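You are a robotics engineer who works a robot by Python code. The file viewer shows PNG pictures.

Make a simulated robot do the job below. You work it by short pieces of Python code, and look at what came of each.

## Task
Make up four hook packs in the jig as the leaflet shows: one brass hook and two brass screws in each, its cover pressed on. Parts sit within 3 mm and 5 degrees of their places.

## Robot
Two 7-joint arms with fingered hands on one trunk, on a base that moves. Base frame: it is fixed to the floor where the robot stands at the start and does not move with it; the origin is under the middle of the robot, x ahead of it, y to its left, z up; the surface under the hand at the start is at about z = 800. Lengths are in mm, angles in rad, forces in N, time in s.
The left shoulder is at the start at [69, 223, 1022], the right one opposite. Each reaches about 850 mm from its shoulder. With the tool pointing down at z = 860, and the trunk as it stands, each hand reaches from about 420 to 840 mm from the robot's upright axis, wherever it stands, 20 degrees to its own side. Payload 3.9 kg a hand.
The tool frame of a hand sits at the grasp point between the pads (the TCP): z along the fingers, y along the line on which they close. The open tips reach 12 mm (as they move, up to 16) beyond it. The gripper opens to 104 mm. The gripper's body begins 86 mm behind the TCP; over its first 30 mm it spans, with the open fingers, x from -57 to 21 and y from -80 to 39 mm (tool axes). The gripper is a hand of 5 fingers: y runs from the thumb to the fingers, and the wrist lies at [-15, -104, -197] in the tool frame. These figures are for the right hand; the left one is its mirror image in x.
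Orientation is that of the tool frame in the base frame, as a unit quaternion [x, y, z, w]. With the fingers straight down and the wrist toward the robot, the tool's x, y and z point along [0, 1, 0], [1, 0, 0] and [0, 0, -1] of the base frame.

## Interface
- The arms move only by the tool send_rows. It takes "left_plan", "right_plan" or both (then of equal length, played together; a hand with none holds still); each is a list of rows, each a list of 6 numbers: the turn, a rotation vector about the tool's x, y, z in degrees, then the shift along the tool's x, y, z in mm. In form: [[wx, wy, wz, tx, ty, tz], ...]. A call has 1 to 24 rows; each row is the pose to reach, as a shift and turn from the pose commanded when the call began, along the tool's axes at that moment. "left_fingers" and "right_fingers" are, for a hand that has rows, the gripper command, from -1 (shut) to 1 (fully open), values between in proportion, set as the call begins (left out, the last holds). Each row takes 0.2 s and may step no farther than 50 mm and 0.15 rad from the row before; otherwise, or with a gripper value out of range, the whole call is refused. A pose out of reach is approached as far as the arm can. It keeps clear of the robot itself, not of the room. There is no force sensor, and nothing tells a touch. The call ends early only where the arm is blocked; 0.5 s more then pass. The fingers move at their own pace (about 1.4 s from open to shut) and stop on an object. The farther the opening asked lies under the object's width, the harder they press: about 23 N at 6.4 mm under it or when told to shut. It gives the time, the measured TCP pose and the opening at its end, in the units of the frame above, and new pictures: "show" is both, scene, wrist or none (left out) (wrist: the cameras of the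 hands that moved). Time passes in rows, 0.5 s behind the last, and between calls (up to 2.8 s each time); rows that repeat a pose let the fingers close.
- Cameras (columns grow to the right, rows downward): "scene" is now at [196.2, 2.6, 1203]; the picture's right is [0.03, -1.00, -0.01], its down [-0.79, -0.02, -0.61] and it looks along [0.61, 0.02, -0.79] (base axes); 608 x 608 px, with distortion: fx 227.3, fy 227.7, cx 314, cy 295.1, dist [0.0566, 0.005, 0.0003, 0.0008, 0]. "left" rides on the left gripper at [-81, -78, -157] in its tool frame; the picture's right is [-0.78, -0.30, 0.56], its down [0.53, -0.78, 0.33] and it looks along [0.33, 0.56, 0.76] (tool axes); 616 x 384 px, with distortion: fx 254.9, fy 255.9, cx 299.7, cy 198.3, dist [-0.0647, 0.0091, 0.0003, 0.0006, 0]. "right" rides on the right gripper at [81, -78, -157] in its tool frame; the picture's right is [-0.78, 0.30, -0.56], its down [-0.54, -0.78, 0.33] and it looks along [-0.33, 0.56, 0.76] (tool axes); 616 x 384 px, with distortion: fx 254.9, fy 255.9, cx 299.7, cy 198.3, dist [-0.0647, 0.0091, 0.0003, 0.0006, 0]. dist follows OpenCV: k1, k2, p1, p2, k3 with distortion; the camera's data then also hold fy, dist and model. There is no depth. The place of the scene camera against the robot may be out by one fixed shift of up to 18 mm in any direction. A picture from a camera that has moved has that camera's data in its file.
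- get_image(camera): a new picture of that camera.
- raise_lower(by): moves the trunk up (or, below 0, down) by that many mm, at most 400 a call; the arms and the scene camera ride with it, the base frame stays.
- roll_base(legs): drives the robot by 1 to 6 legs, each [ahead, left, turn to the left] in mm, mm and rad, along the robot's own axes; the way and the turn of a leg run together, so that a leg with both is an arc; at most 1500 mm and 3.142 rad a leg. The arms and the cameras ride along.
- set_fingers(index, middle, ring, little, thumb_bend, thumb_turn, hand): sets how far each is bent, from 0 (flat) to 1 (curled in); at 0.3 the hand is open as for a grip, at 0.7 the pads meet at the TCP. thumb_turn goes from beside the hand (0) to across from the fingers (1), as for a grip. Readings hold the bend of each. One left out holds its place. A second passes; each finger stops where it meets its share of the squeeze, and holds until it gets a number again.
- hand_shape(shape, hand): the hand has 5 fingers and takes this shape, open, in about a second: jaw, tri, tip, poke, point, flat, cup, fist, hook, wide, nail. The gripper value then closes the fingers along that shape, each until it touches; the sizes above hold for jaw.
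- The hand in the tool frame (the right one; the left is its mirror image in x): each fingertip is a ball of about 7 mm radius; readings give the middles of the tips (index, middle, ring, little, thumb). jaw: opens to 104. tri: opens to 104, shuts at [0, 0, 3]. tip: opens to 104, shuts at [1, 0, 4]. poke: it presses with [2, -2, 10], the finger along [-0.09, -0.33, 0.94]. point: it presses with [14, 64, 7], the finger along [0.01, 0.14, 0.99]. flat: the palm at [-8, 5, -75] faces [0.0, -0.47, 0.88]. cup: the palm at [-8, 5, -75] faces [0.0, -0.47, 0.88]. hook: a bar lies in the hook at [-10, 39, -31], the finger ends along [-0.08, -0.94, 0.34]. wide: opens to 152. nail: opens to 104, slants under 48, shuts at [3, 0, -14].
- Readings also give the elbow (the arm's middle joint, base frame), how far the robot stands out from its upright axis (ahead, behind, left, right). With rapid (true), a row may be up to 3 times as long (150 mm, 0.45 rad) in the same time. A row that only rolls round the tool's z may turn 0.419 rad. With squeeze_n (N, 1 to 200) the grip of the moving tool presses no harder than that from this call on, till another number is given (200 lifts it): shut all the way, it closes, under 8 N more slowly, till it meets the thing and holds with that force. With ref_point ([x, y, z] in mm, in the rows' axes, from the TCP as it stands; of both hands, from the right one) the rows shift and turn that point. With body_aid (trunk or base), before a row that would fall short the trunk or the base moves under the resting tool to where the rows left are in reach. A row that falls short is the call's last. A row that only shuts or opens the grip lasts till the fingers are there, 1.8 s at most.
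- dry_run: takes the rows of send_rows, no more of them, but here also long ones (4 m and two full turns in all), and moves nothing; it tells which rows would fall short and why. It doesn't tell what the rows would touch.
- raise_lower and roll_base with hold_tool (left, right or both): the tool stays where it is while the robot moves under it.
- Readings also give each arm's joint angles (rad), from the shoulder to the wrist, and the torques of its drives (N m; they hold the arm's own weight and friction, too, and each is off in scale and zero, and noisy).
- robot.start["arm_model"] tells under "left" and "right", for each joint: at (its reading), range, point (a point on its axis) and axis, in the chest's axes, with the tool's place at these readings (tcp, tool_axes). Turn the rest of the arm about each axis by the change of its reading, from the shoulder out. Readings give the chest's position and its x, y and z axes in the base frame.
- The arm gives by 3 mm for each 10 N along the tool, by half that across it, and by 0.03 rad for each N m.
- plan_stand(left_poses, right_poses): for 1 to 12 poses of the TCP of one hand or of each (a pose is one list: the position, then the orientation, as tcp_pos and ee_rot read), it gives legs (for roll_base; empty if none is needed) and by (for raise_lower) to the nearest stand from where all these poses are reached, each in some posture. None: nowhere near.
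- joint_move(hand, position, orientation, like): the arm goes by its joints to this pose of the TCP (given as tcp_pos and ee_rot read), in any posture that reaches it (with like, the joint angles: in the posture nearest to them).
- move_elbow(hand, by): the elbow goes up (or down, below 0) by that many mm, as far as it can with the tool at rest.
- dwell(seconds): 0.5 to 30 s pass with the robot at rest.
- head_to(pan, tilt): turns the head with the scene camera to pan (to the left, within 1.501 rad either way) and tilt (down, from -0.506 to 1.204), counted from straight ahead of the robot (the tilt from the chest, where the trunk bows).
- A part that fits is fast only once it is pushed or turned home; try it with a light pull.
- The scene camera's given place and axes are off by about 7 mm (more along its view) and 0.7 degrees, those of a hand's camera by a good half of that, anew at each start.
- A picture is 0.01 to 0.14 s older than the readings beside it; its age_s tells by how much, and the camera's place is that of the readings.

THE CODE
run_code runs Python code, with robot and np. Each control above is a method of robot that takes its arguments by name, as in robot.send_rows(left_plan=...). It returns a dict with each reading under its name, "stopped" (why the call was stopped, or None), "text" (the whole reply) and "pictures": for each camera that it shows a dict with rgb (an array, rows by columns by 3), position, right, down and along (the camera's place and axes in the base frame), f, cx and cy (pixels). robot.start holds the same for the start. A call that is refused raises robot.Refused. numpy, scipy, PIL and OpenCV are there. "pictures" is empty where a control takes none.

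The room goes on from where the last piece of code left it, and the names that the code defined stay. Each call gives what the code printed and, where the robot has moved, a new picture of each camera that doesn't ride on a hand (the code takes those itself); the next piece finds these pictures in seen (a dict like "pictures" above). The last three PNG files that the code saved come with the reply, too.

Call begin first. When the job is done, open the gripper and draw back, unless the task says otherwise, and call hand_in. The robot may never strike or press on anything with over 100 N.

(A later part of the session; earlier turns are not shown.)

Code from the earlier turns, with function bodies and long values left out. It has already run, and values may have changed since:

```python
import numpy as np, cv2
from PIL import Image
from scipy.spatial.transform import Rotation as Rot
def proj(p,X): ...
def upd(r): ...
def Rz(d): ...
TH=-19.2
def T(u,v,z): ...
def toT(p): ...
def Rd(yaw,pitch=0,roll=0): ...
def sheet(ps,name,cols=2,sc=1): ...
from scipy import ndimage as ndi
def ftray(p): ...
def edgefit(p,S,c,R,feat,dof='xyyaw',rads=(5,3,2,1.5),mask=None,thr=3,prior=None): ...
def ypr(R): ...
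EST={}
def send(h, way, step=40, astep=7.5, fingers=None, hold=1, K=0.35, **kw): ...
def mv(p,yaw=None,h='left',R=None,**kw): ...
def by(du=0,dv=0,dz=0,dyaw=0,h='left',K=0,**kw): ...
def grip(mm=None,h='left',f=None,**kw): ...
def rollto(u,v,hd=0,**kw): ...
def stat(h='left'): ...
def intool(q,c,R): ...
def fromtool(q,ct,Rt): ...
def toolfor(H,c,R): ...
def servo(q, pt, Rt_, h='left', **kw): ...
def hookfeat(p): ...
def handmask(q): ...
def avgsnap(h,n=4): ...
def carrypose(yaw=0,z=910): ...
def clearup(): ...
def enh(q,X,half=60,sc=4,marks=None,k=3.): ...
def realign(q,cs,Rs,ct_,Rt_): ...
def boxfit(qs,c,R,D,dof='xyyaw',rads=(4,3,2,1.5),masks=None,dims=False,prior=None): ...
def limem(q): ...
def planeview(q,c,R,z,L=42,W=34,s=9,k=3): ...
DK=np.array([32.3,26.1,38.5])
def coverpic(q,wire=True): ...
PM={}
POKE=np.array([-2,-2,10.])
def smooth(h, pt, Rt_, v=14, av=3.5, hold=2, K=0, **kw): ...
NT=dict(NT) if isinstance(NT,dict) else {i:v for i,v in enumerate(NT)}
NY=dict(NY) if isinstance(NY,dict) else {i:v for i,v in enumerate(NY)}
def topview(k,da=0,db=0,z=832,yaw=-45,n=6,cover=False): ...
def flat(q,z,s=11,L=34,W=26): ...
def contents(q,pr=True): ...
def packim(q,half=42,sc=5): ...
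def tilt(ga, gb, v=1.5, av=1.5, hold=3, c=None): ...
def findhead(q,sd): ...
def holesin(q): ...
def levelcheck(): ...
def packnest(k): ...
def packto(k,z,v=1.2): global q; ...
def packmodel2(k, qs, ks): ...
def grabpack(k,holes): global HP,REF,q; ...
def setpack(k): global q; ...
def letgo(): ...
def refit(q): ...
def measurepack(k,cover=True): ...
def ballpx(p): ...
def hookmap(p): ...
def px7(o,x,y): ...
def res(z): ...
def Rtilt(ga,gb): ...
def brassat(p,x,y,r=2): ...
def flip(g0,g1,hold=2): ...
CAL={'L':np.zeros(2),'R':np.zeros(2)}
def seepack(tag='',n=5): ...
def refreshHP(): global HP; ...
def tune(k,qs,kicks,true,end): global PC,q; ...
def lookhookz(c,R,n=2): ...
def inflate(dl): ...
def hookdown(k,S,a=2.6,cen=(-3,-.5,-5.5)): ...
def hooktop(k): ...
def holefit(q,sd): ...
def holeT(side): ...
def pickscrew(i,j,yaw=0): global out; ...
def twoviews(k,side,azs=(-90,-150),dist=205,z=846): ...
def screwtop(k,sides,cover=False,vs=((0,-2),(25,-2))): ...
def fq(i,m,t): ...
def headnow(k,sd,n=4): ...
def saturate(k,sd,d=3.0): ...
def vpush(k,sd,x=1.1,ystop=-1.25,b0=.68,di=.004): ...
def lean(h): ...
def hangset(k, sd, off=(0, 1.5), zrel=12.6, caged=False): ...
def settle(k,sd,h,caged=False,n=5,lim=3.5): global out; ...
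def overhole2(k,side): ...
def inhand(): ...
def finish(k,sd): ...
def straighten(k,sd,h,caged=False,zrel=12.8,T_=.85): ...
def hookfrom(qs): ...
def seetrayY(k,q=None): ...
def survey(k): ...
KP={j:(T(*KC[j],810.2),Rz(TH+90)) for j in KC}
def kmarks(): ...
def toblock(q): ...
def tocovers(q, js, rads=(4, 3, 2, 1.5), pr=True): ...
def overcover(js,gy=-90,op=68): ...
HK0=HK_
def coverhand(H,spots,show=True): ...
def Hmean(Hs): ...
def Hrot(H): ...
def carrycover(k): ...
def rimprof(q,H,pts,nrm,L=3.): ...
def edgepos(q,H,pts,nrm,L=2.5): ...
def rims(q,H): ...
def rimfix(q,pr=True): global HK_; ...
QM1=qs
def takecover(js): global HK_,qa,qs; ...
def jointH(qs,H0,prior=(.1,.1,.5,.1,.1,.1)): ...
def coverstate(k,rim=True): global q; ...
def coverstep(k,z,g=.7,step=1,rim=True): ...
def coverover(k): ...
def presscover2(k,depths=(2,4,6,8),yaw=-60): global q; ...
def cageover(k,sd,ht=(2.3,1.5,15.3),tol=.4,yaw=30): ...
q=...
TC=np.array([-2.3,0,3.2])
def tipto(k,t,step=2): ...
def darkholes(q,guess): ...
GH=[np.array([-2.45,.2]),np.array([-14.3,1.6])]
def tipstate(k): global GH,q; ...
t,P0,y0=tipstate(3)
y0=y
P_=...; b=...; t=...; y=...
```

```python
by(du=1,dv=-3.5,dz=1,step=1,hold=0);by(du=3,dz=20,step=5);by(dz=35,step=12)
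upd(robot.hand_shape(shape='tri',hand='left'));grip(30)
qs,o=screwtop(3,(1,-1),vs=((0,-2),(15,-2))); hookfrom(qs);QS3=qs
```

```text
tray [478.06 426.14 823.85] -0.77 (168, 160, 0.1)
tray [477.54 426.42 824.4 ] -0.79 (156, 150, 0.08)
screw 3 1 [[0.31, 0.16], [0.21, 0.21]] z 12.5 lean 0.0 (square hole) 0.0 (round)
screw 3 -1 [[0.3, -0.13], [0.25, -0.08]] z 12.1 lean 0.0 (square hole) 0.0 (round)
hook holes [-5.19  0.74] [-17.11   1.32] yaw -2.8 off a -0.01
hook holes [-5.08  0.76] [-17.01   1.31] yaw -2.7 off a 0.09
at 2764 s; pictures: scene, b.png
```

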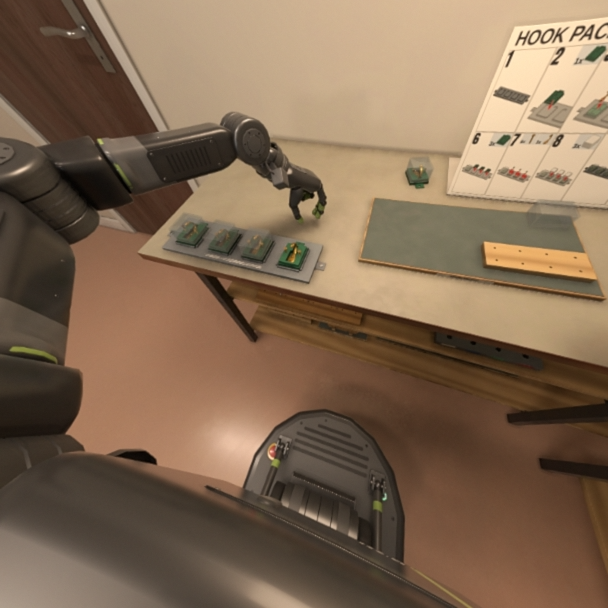

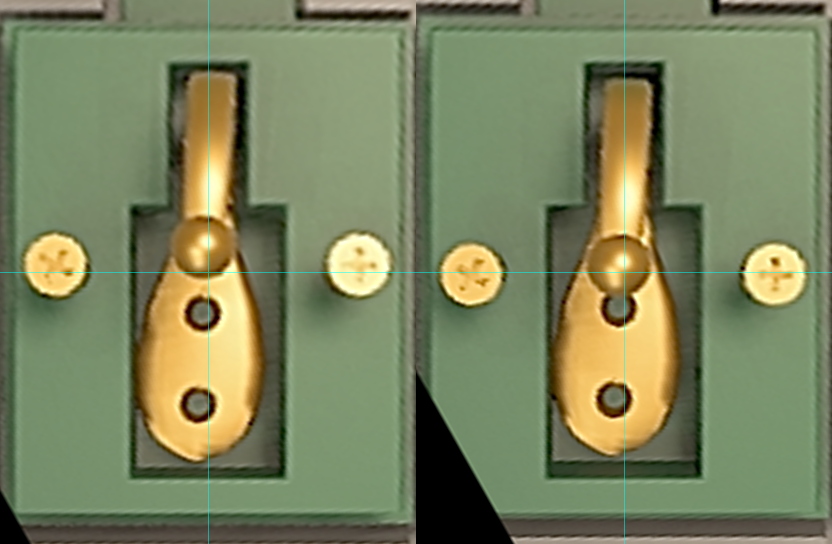

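```python
clearup();by(dz=10);o_=survey(3)
clearup();carrypose(0);rollto(30,-100);grip(66,squeeze_n=5)
KP.pop(3,None);KV=[]
for p,y in [((690,-110,905),-60),((690,-110,905),-15),((690,-90,905),25)]:
    mv(p,y,hold=2);KV.append(avgsnap('left',4))
KB=[toblock(q) for q in KV];KM=[limem(q)|handmask(q) for q in KV]
c,R,_,st=boxfit(KB,*KP[2],DK,dof='xyyaw',masks=KM);print(toT(KP[2][0]),toT(c),ypr(R),st);KP[2]=(c,R)
q,H=overcover([2]);stat()
sheet([enh(q,KP[2][0]+[0,0,20],70,4,kmarks(),2),enh(q,KP[2][0]+[0,0,20],70,4,None,2)],'a.png',2)
```

```text
tray [478.22 425.58 825.67] -0.78
11 nest in tray frame [ -0.52   0.71 -11.     0.05] spread [0.06 0.11 0.   0.09]
[[591.2, 244.8, 825.4], [591.0, 245.4, 825.2], [591.5, 243.9, 826.6], [592.6, 244.4, 825.5]] [np.float64(-0.73), np.float64(-0.84), np.float64(-0.89), np.float64(-0.65)]
base [ 32.55 -94.98   0.06]
block [-1.11 -1.81  0.56] 0.06 (114, 114, 0.06)
block [-0.23 -0.79  0.06] 0.05 (76, 76, 0.03)
block [ 0.09 -0.55  1.51] 0.05 (81, 81, 0.06)
[ 728.34 -123.9   810.2 ] [ 728.59 -124.13  810.2 ] [91.26 -0.    0.  ] (281, 201)
covers [-0.73 -2.14  1.62] 0.08 74 63
covers [-1.14 -1.32  1.37] 0.3 48 47
covers [-1.04 -1.54  0.  ] -0.1 29 25
in tool [ 0.49 -1.72 31.63] [-0.18  0.02  0.43]
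cmd [ 729.43 -125.75  842.88] err [-0.17 -0.13  0.12] [-0.2   0.21  0.06] w 68.9 tips [[-8.7, 40.7, 3.7], [8.8, 40.8, 3.9], [-0.1, -41.6, 2.7]]
at 2795 s; pictures: scene, a.png
```

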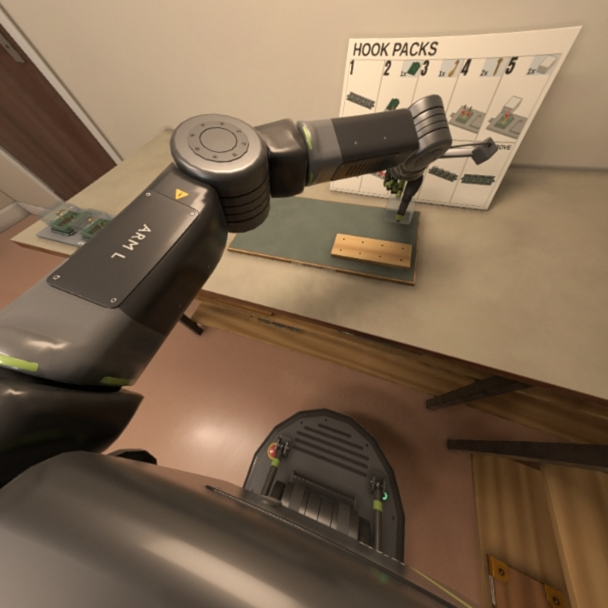

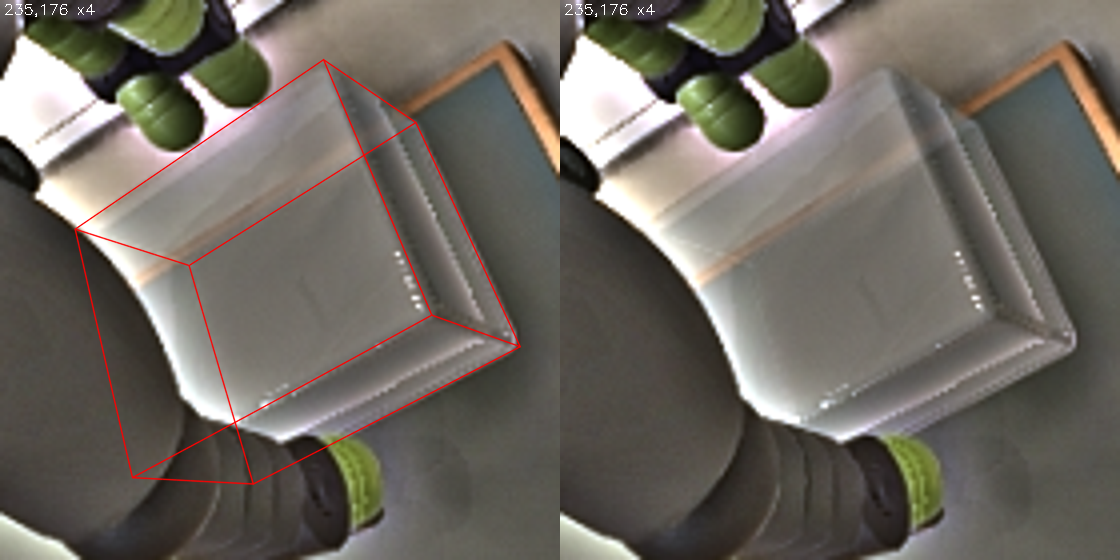

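```python
by(du=-.6,dz=-.8,hold=2)
grip(f=-1,squeeze_n=6);by(hold=3);stat()
by(dz=10,step=4);by(du=-20,dz=60,step=12)
H=(np.array([.5,-.8,31.3]),HK0[1])
Hs,qs=coverhand(H,[((610,100,905),-10),((610,150,900),-45),((590,170,895),-80),((600,150,880),-90)])
for z0 in (30.3,31.3,32.3):
    H=jointH(qs[1:],(np.array([.5+(z0-31.3)*.4,-.8+(z0-31.3)*.4,z0]),HK0[1]))
HK_=H;stat()
for a in qs: print(rims(a,HK_))
c,R=fromtool(qs[-1],*HK_);sheet([planeview(qs[-1],c,R,0),planeview(qs[-1],c,R,38.5)],'a.png',2)
```

```text
cmd [ 728.83 -125.75  842.08] err [-0.94  0.77 -0.88] [ 0.18 -0.06  0.16] w 49.4 tips [[-8.9, 30.2, 4.0], [9.3, 31.6, 4.1], [0.8, -35.5, 3.0]]
cover [612.81 103.98 865.55] [78.44  3.89 -3.12] (57, 53) in tool [ 1.54  3.23 37.22]
cover [611.07 148.41 866.96] [42.14  5.85 -6.07] (55, 54) in tool [-0.75  1.81 30.93]
cover [595.39 165.83 846.52] [9.08 1.29 0.  ] (58, 53) in tool [ 4.83  5.95 47.11]
cover [600.42 148.27 844.96] [  1.21  -8.62 -14.03] (58, 44) in tool [ 0.99  1.17 33.2 ]
joint [-0.33 -1.8  30.06] [-0.46 -3.35  1.11] (152, 142)
joint [ 0.   -1.55 31.05] [-0.31 -3.12  1.11] (145, 136)
joint [ 2.4   4.01 38.95] [-3.1  -2.08  1.84] (152, 138)
cmd [600. 150. 880.] err [-1.56  0.37 -0.8 ] [ 0.06 -0.34 -0.14] w 48.9 tips [[-8.9, 30.2, 4.0], [9.2, 30.7, 4.0], [0.8, -35.5, 3.0]]
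{'near L': array([1.85, 0.17]), 'near R': array([1.39, 0.02]), 'left': array([-0.07,  0.21]), 'top R': array([-2.18,  0.08])}
{'near L': array([1.91, 0.21]), 'near R': array([1.75, 0.07]), 'left': array([-0.05,  0.21]), 'top R': array([-2.21,  0.09])}
{'near L': array([1.94, 0.28]), 'near R': array([1.91, 0.17]), 'left': array([-0.05,  0.21]), 'top R': array([-2.25,  0.05])}
{'near L': array([1.93, 0.29]), 'near R': array([1.93, 0.23]), 'left': array([-0.05,  0.22]), 'top R': array([-2.26,  0.03])}
at 2811 s; pictures: scene, a.png
```

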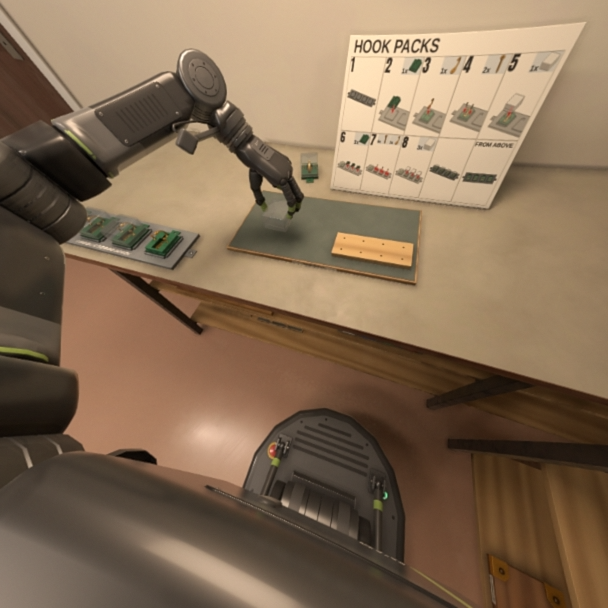

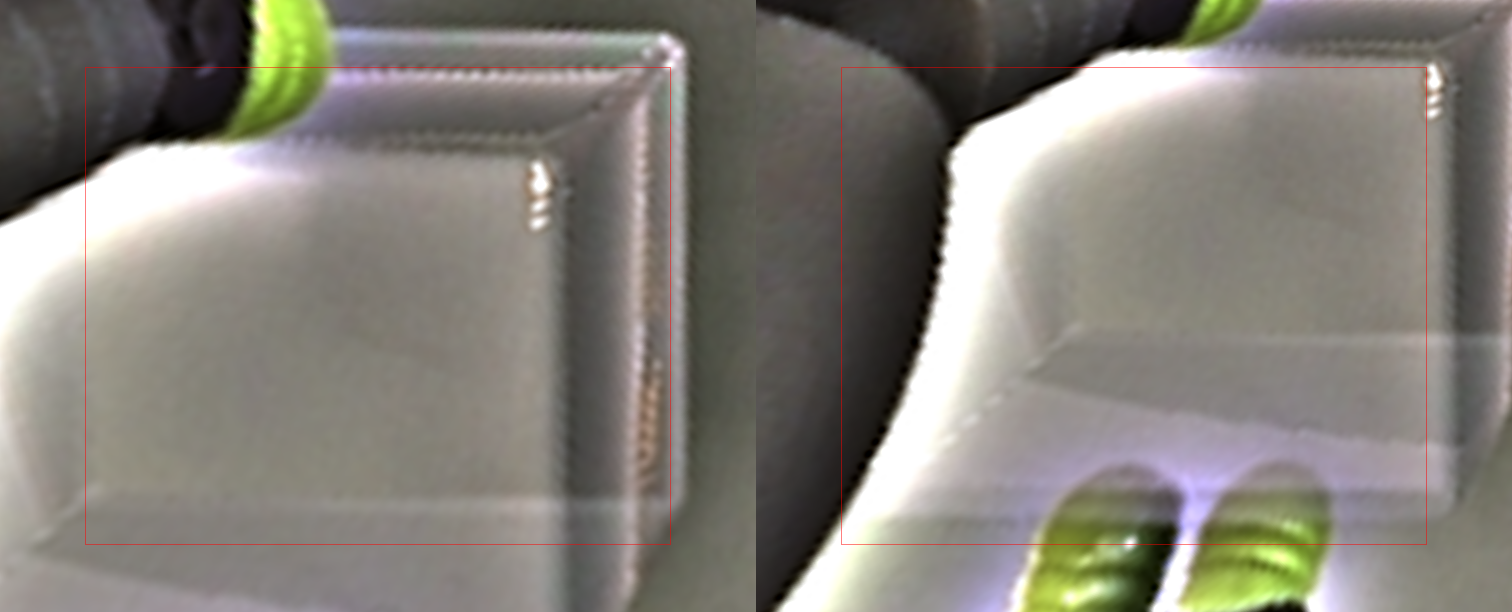

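```python
def jointH(qs,H0,prior=(.1,.1,.5,.1,.1,.1),rads=(1.5,1.5,1.2)):
    q0=qs[0];al=[realign(a,a['tcp'],a['Rt'],q0['tcp'],q0['Rt']) for a in qs];c,R=fromtool(q0,*H0)
    c,R,_,st=boxfit(al,c,R,DK,dof='6',rads=rads,masks=[limem(a)|handmask(a) for a in qs],prior=list(prior));H=intool(q0,c,R);print('joint',H[0],Hrot(H),st);return H
Hj=[]
for z0 in (30,31,32):
    HK_=(np.array([(z0-31)*.43,-2+(z0-31)*.41,z0]),HK0[1]);rimfix(qs[-1]);print(HK_[0],rims(qs[-1],HK_));Hj.append(jointH(qs[1:],HK_))
HK_=Hmean(Hj)
c,R=fromtool(qs[-1],*HK_);sheet([planeview(qs[-1],c,R,0),planeview(qs[-1],c,R,38.5)],'a.png',2)
```

```text
rim [0.88 0.31] [1.31 0.24] [1.38 0.32]
[-1.52 -3.79 30.01] {'near L': array([-0.24,  0.32]), 'near R': array([0.2 , 0.24]), 'left': array([0.01, 0.33]), 'top R': array([-2.15,  0.05])}
joint [ 0.1  -2.17 36.36] [ 1.8  -0.37  0.36] (182, 171)
   rim [1.03 0.31] [1.47 0.24] [1.51 0.32]
[-1.25 -3.51 31.01] {'near L': array([-0.24,  0.32]), 'near R': array([0.2 , 0.24]), 'left': array([0.01, 0.33]), 'top R': array([-1.81,  0.05])}
joint [ 0.06 -2.16 36.31] [ 1.68 -0.46  0.37] (182, 173)
   rim [1.19 0.3 ] [1.63 0.24] [1.64 0.32]
[-0.98 -3.23 32.01] {'near L': array([-0.24,  0.32]), 'near R': array([0.19, 0.24]), 'left': array([0.01, 0.33]), 'top R': array([-1.39,  0.05])}
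joint [ 0.07 -2.17 36.31] [ 1.76 -0.42  0.37] (182, 171)
at 2811 s; pictures: a.png
```

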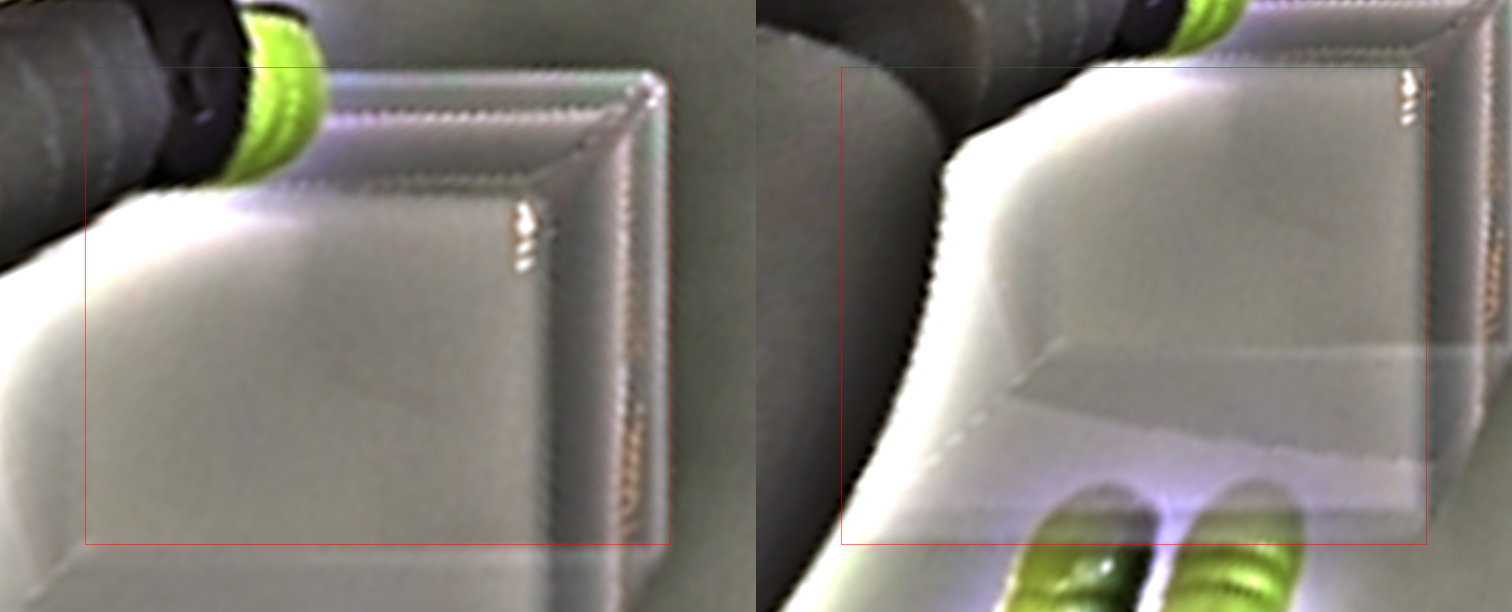

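```python
c,R=fromtool(avgsnap('left',1),*HK_);print(toT(c),ypr(R))
pt,Rt_=toolfor(HK_,T(600,150,810.0),Rz(TH));smooth('left',pt+[0,0,6],Rt_,v=6,hold=0);smooth('left',pt,Rt_,v=1.5,hold=2);stat()
grip(56);grip(68);by(dz=55,step=12)
KP[2]=(T(600,150,810.2),Rz(TH));KV=[]
for p,y in [((600,150,895),-90),((600,150,895),-45),((600,150,895),-5)]:
    mv(p,y,hold=2);KV.append(avgsnap('left',4))
KM=[limem(q)|handmask(q) for q in KV]
c,R,_,st=boxfit(KV,*KP[2],DK,dof='xyyaw',masks=KM,rads=(5,4,3,2,1.5));KP[2]=(c,R);print(toT(c),ypr(R),st)
mv((600,150,895),-90)
q,H=overcover([2]);stat()
sheet([enh(q,KP[2][0]+[0,0,20],70,4,kmarks(),2),enh(q,KP[2][0]+[0,0,20],70,4,None,2)],'a.png',2)
```

```text
[599.54 151.61 841.83] [-0.5   0.01  1.59]
cmd [599.71 148.82 846.37] err [-0.58  1.68 -0.47] [ 0.11 -0.01  0.05] w 48.9 tips [[-8.9, 30.2, 4.0], [9.2, 30.7, 4.0], [0.8, -35.5, 3.0]]
[598.82 153.52 810.2 ] [-0.28 -0.    0.  ] (231, 135)
covers [ 0.59 -0.75 -0.19] -0.05 88 80
covers [-0.6  -1.02 -0.13] 0.38 73 69
covers [-0.53 -0.41 -1.2 ] 0.1 51 49
in tool [ 0.15 -0.51 29.11] [-0.04  0.09  0.26]
cmd [599.09 151.1  840.27] err [-0.35  0.22 -1.47] [ 0.02 -0.04 -0.12] w 68.0 tips [[-9.0, 41.5, 3.5], [8.7, 41.1, 4.5], [-0.7, -42.0, 2.9]]
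at 2829 s; pictures: scene, a.png
```

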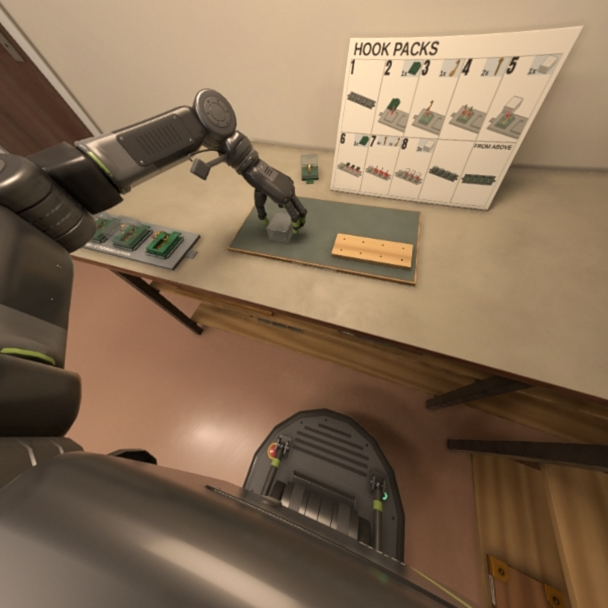

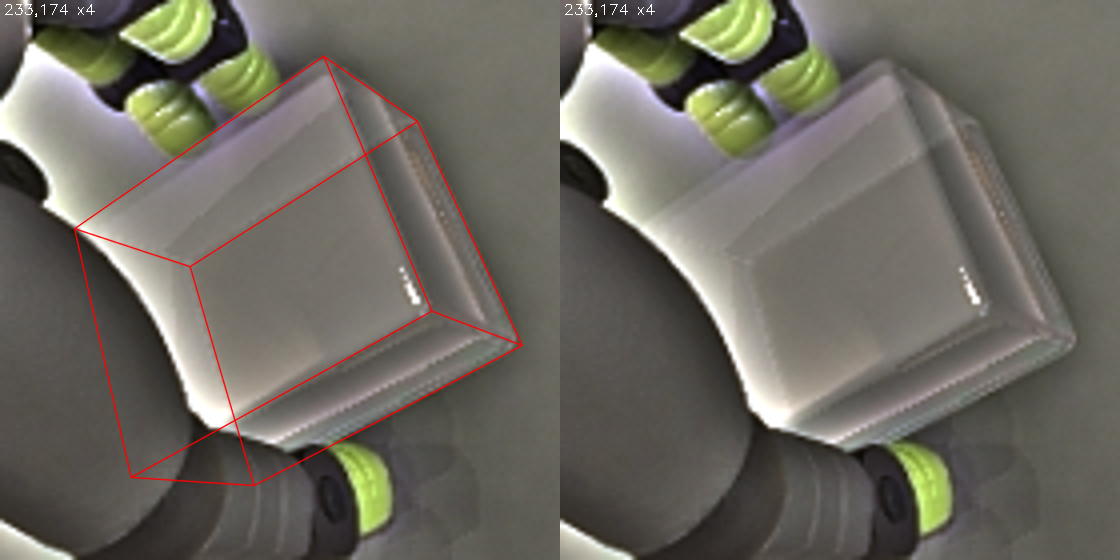

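```python
by(dz=-1,hold=2);grip(f=-1,squeeze_n=6);by(hold=4);stat()
p0,R0_=EST['left'];smooth('left',p0+[0,0,25],R0_,v=4,hold=2)
qs=[avgsnap('left',6)]
for p,y in [((600,160,885),-60),((600,160,895),-90)]:
    smooth('left',T(*p),Rd(y),v=15,av=4,hold=2);qs.append(avgsnap('left',6))
Hj=[]
for z0 in (28,29,30):
    HK_=(np.array([.2+(z0-29)*.43,-.8+(z0-29)*.41,z0]),HK0[1]);rimfix(qs[-1]);Hj.append(jointH(qs,HK_))
HK_=Hmean(Hj);stat()
for a in qs: print(rims(a,HK_))
c,R=fromtool(qs[-1],*HK_);sheet([planeview(qs[-1],c,R,0),planeview(qs[-1],c,R,38.5)],'a.png',2)
```

```text
cmd [599.09 151.1  839.27] err [-0.82 -0.26 -1.47] [ 0.02 -0.04 -0.12] w 49.3 tips [[-9.0, 30.9, 4.3], [8.8, 31.6, 4.3], [-0.5, -32.8, 2.4]]
   rim [-0.63  0.34] [-0.44  0.21] [-0.41  0.26]
joint [ 0.56 -0.43 29.54] [ 0.39 -0.83  0.27] (175, 165)
   rim [-0.48  0.34] [-0.3   0.22] [-0.3   0.26]
joint [ 0.6  -0.44 29.6 ] [ 0.53 -0.75  0.22] (176, 166)
   rim [-0.33  0.33] [-0.15  0.21] [-0.19  0.26]
joint [ 0.62 -0.43 29.69] [ 0.69 -0.81  0.23] (177, 166)
cmd [600. 160. 895.] err [-0.18  0.07 -0.2 ] [-0.06  0.34  0.09] w 49.3 tips [[-9.0, 30.9, 4.3], [8.8, 31.6, 4.3], [-0.5, -32.8, 2.4]]
{'near L': array([-0.05,  0.31]), 'near R': array([-0.04,  0.27]), 'left': array([-0.02,  0.38]), 'top R': array([0.03, 0.04])}
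{'near L': array([-0.05,  0.29]), 'near R': array([-0.08,  0.17]), 'left': array([0.  , 0.33]), 'top R': array([0.12, 0.08])}
{'near L': array([-0.03,  0.34]), 'near R': array([-0.02,  0.21]), 'left': array([-0.05,  0.25]), 'top R': array([-0.05,  0.04])}
at 2841 s; pictures: scene, a.png
```

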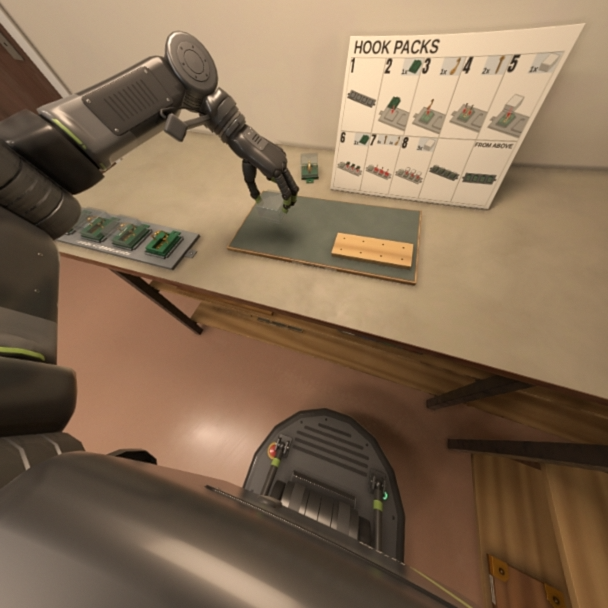

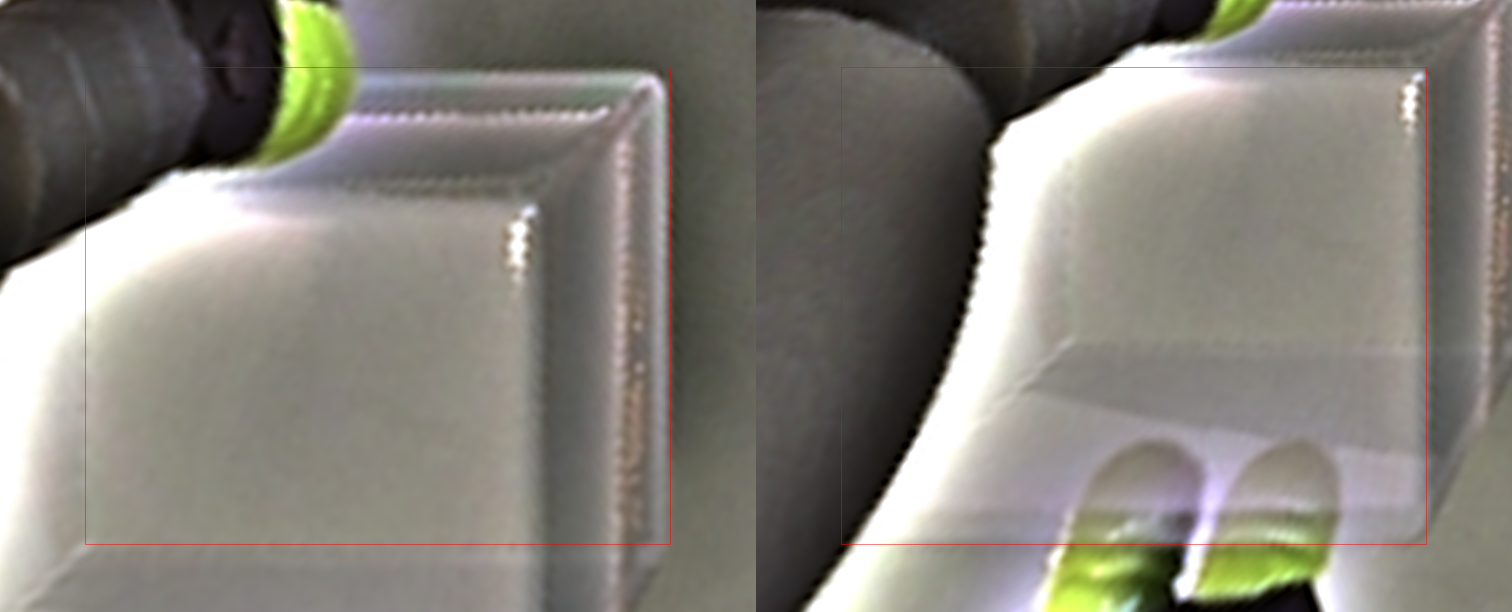

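```python
HK_=(np.array([.47,-.55,29.3]),Rot.from_rotvec([.2,-.4,.2],degrees=True).as_matrix()@HK0[1]);rimfix(qs[-1]);print(HK_[0])
p0,R0_=EST['left'];smooth('left',p0+[0,0,20],R0_,v=6,hold=0)
e=coverover(3)
```

```text
rim [-0.17  0.34] [-0.1   0.21] [-0.14  0.26]
[ 0.6  -0.41 29.3 ]
base [-24.01  97.21  -0.05]
cmd [510.19 376.1  914.2 ] err [-0.36 -0.79 -1.  ] [-0.11 -0.03  0.07] w 49.2 tips [[-9.0, 30.9, 4.3], [8.6, 31.3, 4.6], [-0.1, -34.5, 3.0]]
cover-tray [ 1.43 -1.37 35.45] [-0.3  0.   0.1] 314 H [ 0.6  -0.41] heads [array([0.14, 0.11]), array([ 0.29, -0.01])]
cover-tray [ 0.11 -0.15 27.7 ] [0.2 0.  0.1] 314 H [ 0.6  -0.41] heads [array([0.33, 0.06]), array([0.29, 0.01])]
cover-tray [-0.4   0.2  16.51] [ 0.3 -0.  -0. ] 311 H [ 0.6  -0.41] heads [array([0.25, 0.07]), array([ 0.46, -0.03])]
cover-tray [-0.8  -1.31  3.5 ] [-0.3  0.1  0.1] 285 H [ 0.51 -0.81] heads [array([ 0.42, -0.09]), array([ 0.44, -0.26])]
cover-tray [0.77 0.59 2.3 ] [-0.3  0.1  0.1] 269 H [ 1.28 -1.29] heads [array([ 0.26, -0.01]), array([ 0.43, -0.26])]
cover-tray [ 0.12 -0.19  2.23] [ 0.2 -0.5 -0.3] 269 H [ 1.2  -1.17] heads [array([0.32, 0.08]), array([ 0.49, -0.3 ])]
at 2855 s; pictures: scene, a.png
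```

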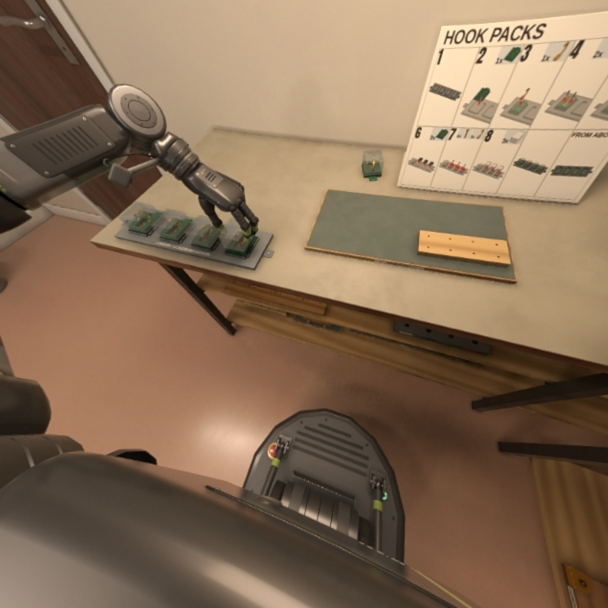

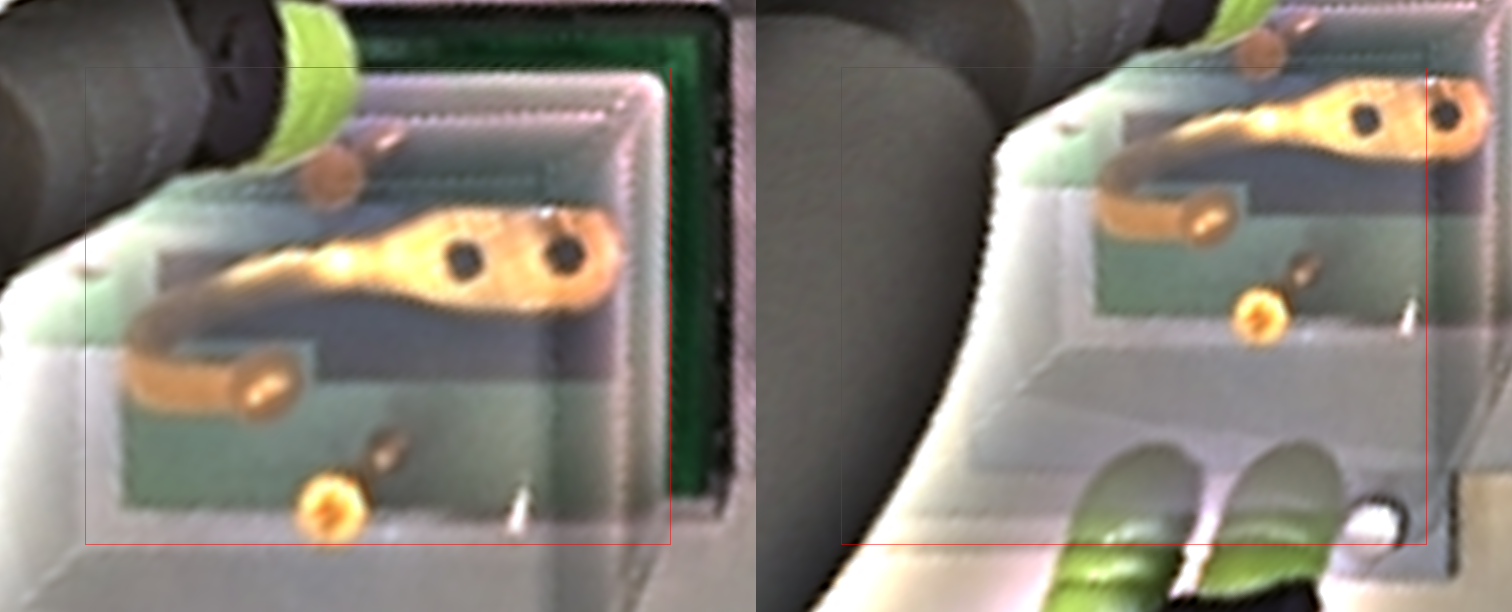

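```python
H0_=HK_[0].copy()
e=coverstep(3,-3,g=.6,step=.6);stat();out=[coverpic(q)]
if abs(e[2]+3)<1.6 and np.abs(HK_[0]-H0_).max()<1.1:
    e=coverstep(3,-9.8,g=.3,step=.6);stat();out.append(coverpic(q))
sheet(out,'a.png',2)
```

```text
cover-tray [ 0.2  -0.15 -2.78] [0.2 0.2 0.1] 272 H [ 1.23 -1.24] heads [array([ 0.44, -0.05]), array([ 0.42, -0.19])]
cmd [475.78 426.4  851.21] err [ 1.37 -1.34  1.39] [-0.02 -0.07 -0.08] w 48.5 tips [[-8.3, 30.5, 4.5], [8.6, 31.3, 4.6], [-0.2, -34.4, 3.0]]
cover-tray [  0.18   0.37 -10.06] [-0.3  0.3  0.1] 248 H [ 1.68 -1.4 ] heads [array([0.35, 0.16]), array([ 0.08, -0.2 ])]
cmd [475.56 426.45 844.19] err [-0.03 -1.    0.51] [ 0.05  0.37 -0.2 ] w 48.4 tips [[-8.3, 30.5, 4.5], [8.6, 31.3, 4.6], [0.7, -34.2, 3.2]]
at 2860 s; pictures: scene, a.png
```

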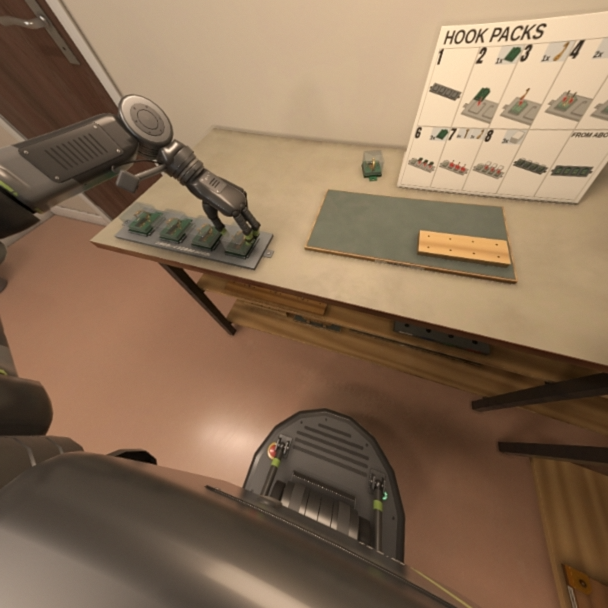

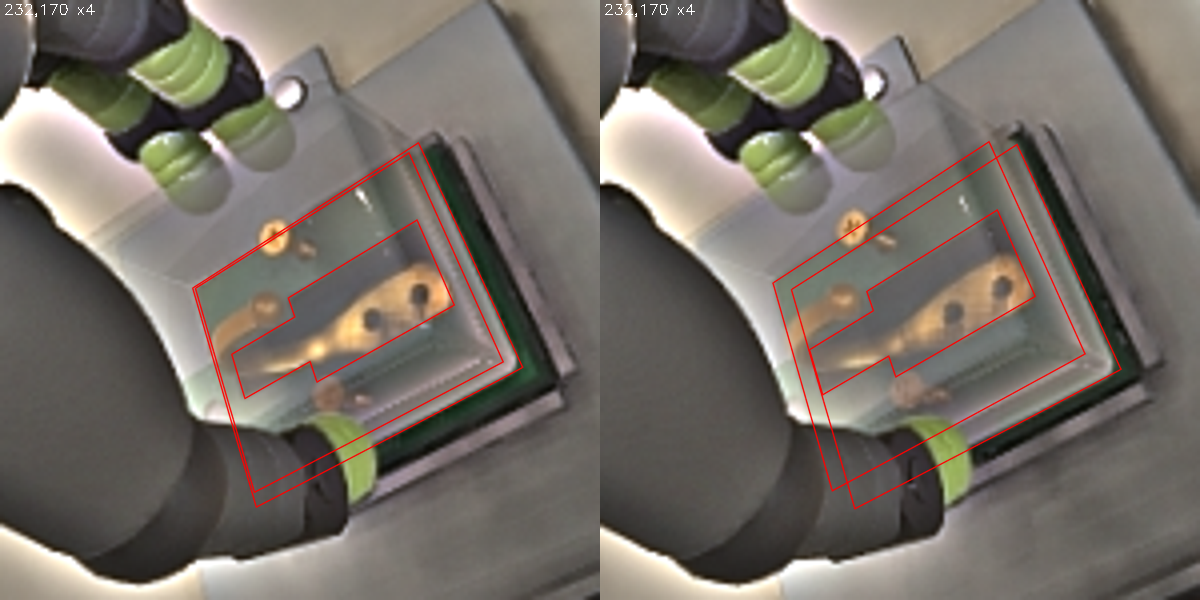

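```python
by(dz=-.6,step=.3,hold=2);e=coverstate(3)
grip(53,squeeze_n=2);by(hold=1);grip(64);coverstate(3,False);out=[coverpic(q,False)];by(dz=20,step=4);by(dz=25,step=10)
upd(robot.hand_shape(shape='poke',hand='left'))
def presslook(k):
    global q
    q=avgsnap('left',4);q['hm']=handmask(q);m=ndi.binary_dilation((hookfeat(q)>.5)|q['hm'],iterations=1)
    ct,Rtr,st=edgefit(q,PM[k],T(*NT[k],826),Rz(TH+NY[k]),ftray(q),mask=m,rads=(4,3,2,1.5),dof='xy',thr=1.2)
    q['ct'],q['Rtr'],st=edgefit(q,PM[k],ct,Rtr,ftray(q),mask=m,rads=(2,1.5,1.5),dof='xyzyaw',thr=1.2)
    e=(q['tcp']+q['Rt']@POKE-q['ct']-[0,0,28.5])@q['Rtr'];print('tip',e,[findhead(q,sd).round(2) for sd in (1,-1)]);return e
def press1(k,depth=9.,yaw=-60):
    Rt=Rd(yaw);top=T(*NT[k],854.5)
    send('left',[(top+[0,0,25]-Rt@POKE,Rt)],hold=2)
    presslook(k);servo(q,q['ct']+[0,0,28.5+5]-Rt@POKE,Rt,step=6,hold=2)
    presslook(k);servo(q,q['ct']+q['Rtr']@[-.8,0,28.5+2.5]-Rt@POKE,Rt,step=1,hold=2);e=presslook(k)
    p0,R0_=EST['left'];D=e[2]+depth
    zs=list(np.linspace(0,D,9)[1:])+[D]*5+list(np.linspace(D,0,12)[1:])
    r=upd(robot.send_rows(left_plan=[[0,0,0]+[float(a) for a in R0_.T@np.array([0,0,-z])] for z in zs]));print('stopped',r['stopped'],r['t'])
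    presslook(k);im=coverpic(q,False);by(dz=30,step=10);return im
out.append(press1(3));sheet(out,'a.png',2)
```

```text
cover-tray [  0.07  -0.05 -10.8 ] [-0.3  0.4  0. ] 252 H [ 1.48 -1.25] heads [array([0.17, 0.08]), array([ 0.03, -0.19])]
cover-tray [  0.01  -0.16 -11.2 ] [-0.3  0.4  0.1] 258 H [ 1.48 -1.25] heads [array([0.31, 0.02]), array([ 0.12, -0.2 ])]
tip [ 1.41 -2.18 24.51] [array([0.09, 0.14]), array([0.01, 0.13])]
tip [-0.16  0.25  4.3 ] [array([-0.02,  0.24]), array([-0.08,  0.1 ])]
tip [-0.45 -0.33  2.33] [array([0.09, 0.14]), array([0.08, 0.09])]
stopped None 2876.8
tip [-0.09 -0.18  3.64] [array([-0.33,  0.08]), array([-0.17,  0.11])]
at 2878 s; pictures: scene, a.png
```

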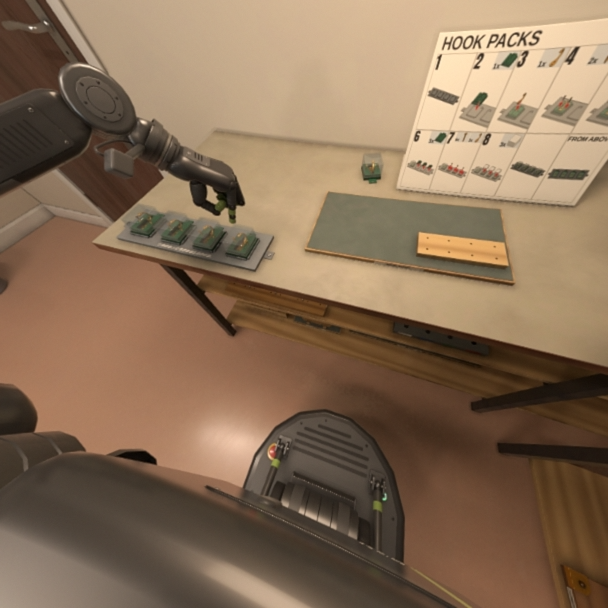

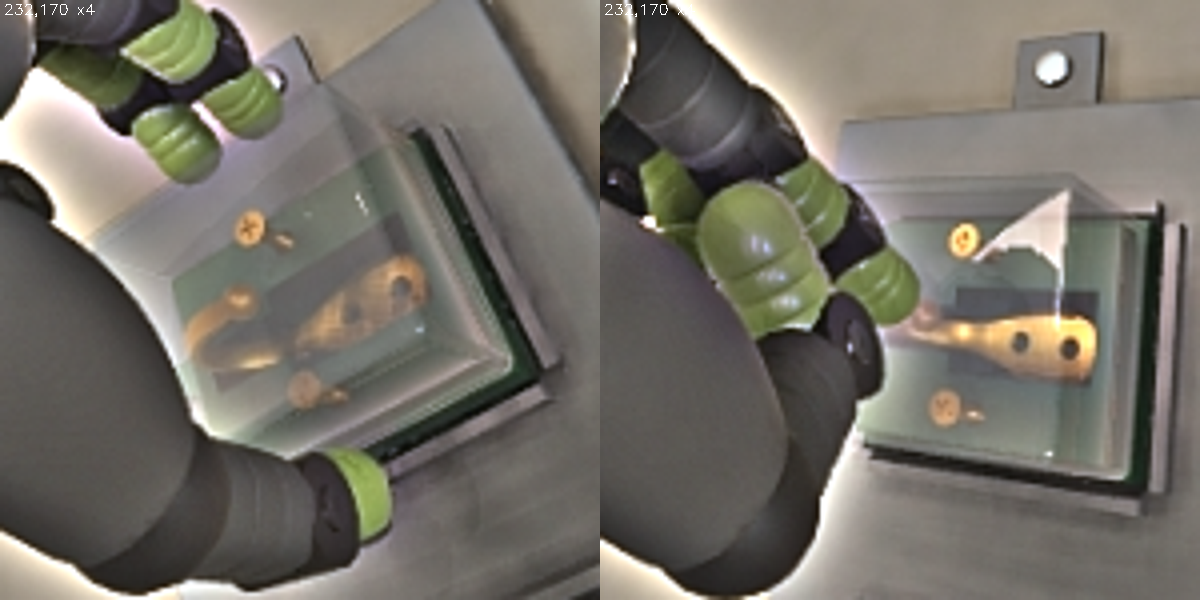

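```python
def measure2(k,vs=((25,0),(20,12),(0,0))):
    qs=[refit(topview(k,da,db,cover=True)) for da,db in vs]
    for sd in (1,-1):
        zs=np.array([findhead(q,sd) for q in qs]);m=np.median(zs,0);print('screw',sd,zs.round(2).tolist(),'lean %.1f'%lean(m)[0])
    hookfrom(qs);sheet([flat(q,-8,7) for q in qs],'a.png',3);return qs
by(dz=15,step=10);upd(robot.hand_shape(shape='tri',hand='left'));grip(30)
clearup();mv((540,NT[3][1]-50,910),-45);rollto(-20,NT[3][1]-188)
QM3=measure2(3)
```

```text
base [-19.43 240.38  -0.22]
tray [478.64 424.65 827.  ] -0.81 (198, 179, 0.1)
tray [478.08 426.86 825.97] -0.99 (213, 204, 0.11)
tray [477.58 426.03 825.51] -0.86 (277, 253, 0.12)
screw 1 [[-0.02, -0.03], [0.08, -0.05], [0.12, 0.03]] lean 0.0
screw -1 [[0.18, 0.1], [0.21, -0.12], [0.3, -0.06]] lean 0.0
hook holes [-6.14  0.99] [-16.99   1.29] yaw -1.6 off a 0.11
hook holes [-5.29  0.86] [-17.04   1.34] yaw -2.4 off a 0.06
hook holes [-5.23  0.82] [-17.13   1.34] yaw -2.5 off a -0.03
at 2891 s; pictures: scene, a.png
```

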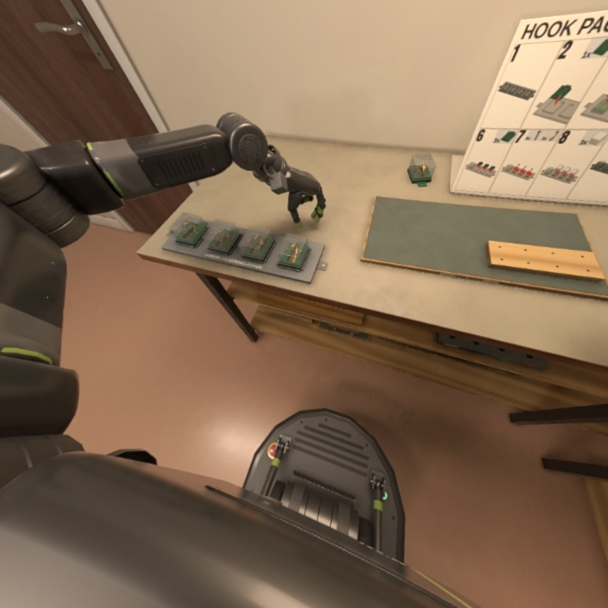

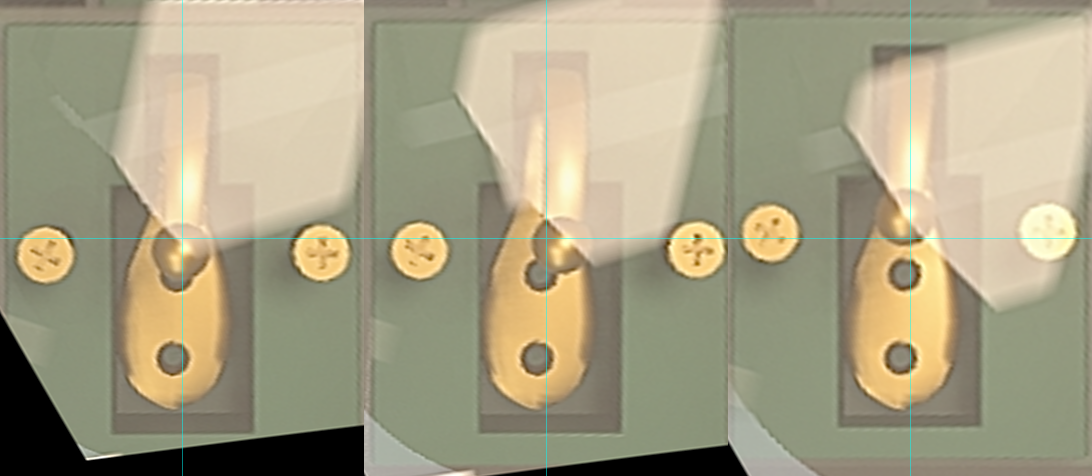

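```python
clearup();mv((540,NT[3][1]+60,915),-60);rollto(-20,NT[1][1]-325);mv((NT[1][0]+10,NT[1][1],905),-90)
PM[1],r_=packmodel2(1,QM1,[1,2]);NY[1]=-.72+-r_[3];print(r_,NY)
CAL['true']=(np.array([1.95,-1.95]),np.array([.47,-.06]))
HK_=HK0
p=grabpack(1,[np.array([-6.5,-.5,-8.]),np.array([-18.4,-.05,-8.])]);stat()
GH=[np.array([-6.5,-.5]),np.array([-18.4,-.05])]
def hookin(p):
    global GH
    g,y=darkholes(p,GH);print('     hook',g[0].round(2),g[1].round(2),'yaw %.1f'%y)
    if abs(np.linalg.norm(g[0]-g[1])-11.8)<1.2: GH=g
    return g,y
hookin(p);Image.fromarray(packim(p,60,5)).save('a.png')
```

```text
base [-18.27 288.43   0.18]
    [  0.62   0.37 -11.    -0.08] (304, 272, 0.11) (163, 161, 0.16)
    [  0.96   0.31 -11.    -0.07] (180, 165, 0.11) (118, 117, 0.12)
    [  0.64   0.34 -11.    -0.05] (257, 251, 0.12) (106, 106, 0.14)
[  0.64   0.34 -11.    -0.07] {0: -0.62, 1: np.float64(-0.6476872006412709), 2: -0.7602518567080121, 3: -0.7796617635983161}
tray [478.25 614.92 826.74] -0.63 (372, 366, 0.08) | cover-tray [ 1.92 -0.68 39.46] [-0.14 -0.31 -0.26]
tray [483.56 614.95 824.08] -0.63 (279, 273, 0.08) | cover-tray [-7.32 -1.18 19.39] [-0.08 -0.2  -0.14]
tray [479.43 614.87 827.57] -0.69 (292, 289, 0.05) | cover-tray [ 6.08 -1.28 -0.21] [-0.16  0.22 -0.27]
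tray [479.51 615.24 826.97] -0.68 (270, 269, 0.05) | cover-tray [-0.58  0.77 -9.8 ] [ 0.39 -0.12 -0.07]
tray [478.71 614.71 826.13] -0.6 (266, 264, 0.05) | cover-tray [ -0.5   -0.85 -10.16] [-0.14 -0.13 -0.13]
tray in tool [ 0.41 -1.56 18.09]
cal [-0.19  0.05] [-0.47  0.4 ]
t 2903 before g [ 0. -0.] shift [-0.48  0.16] 120 | L [ 1.95 -1.95] R [ 0.47 -0.06]
t 2906 gripped g [-0.   0.1] shift [-0.63  1.64] 114 | L [ 2.06 -1.69] R [0.63 1.33]
t 2909 up g [-0.  0.] shift [-1.04 -0.18] 68 | L [2.3  1.13] R [1.21 4.27]
cmd [480.2  614.02 864.88] err [-2.19 -0.17 -0.08] [-0.   -0.16 -0.17] w 48.6 tips [[-8.3, 27.1, 4.2], [9.7, 28.2, 3.9], [-0.9, -37.4, 3.0]]
     hook [-6.32  2.32] [-18.55   2.62] yaw -1.4
at 2909 s; pictures: scene, a.png
```

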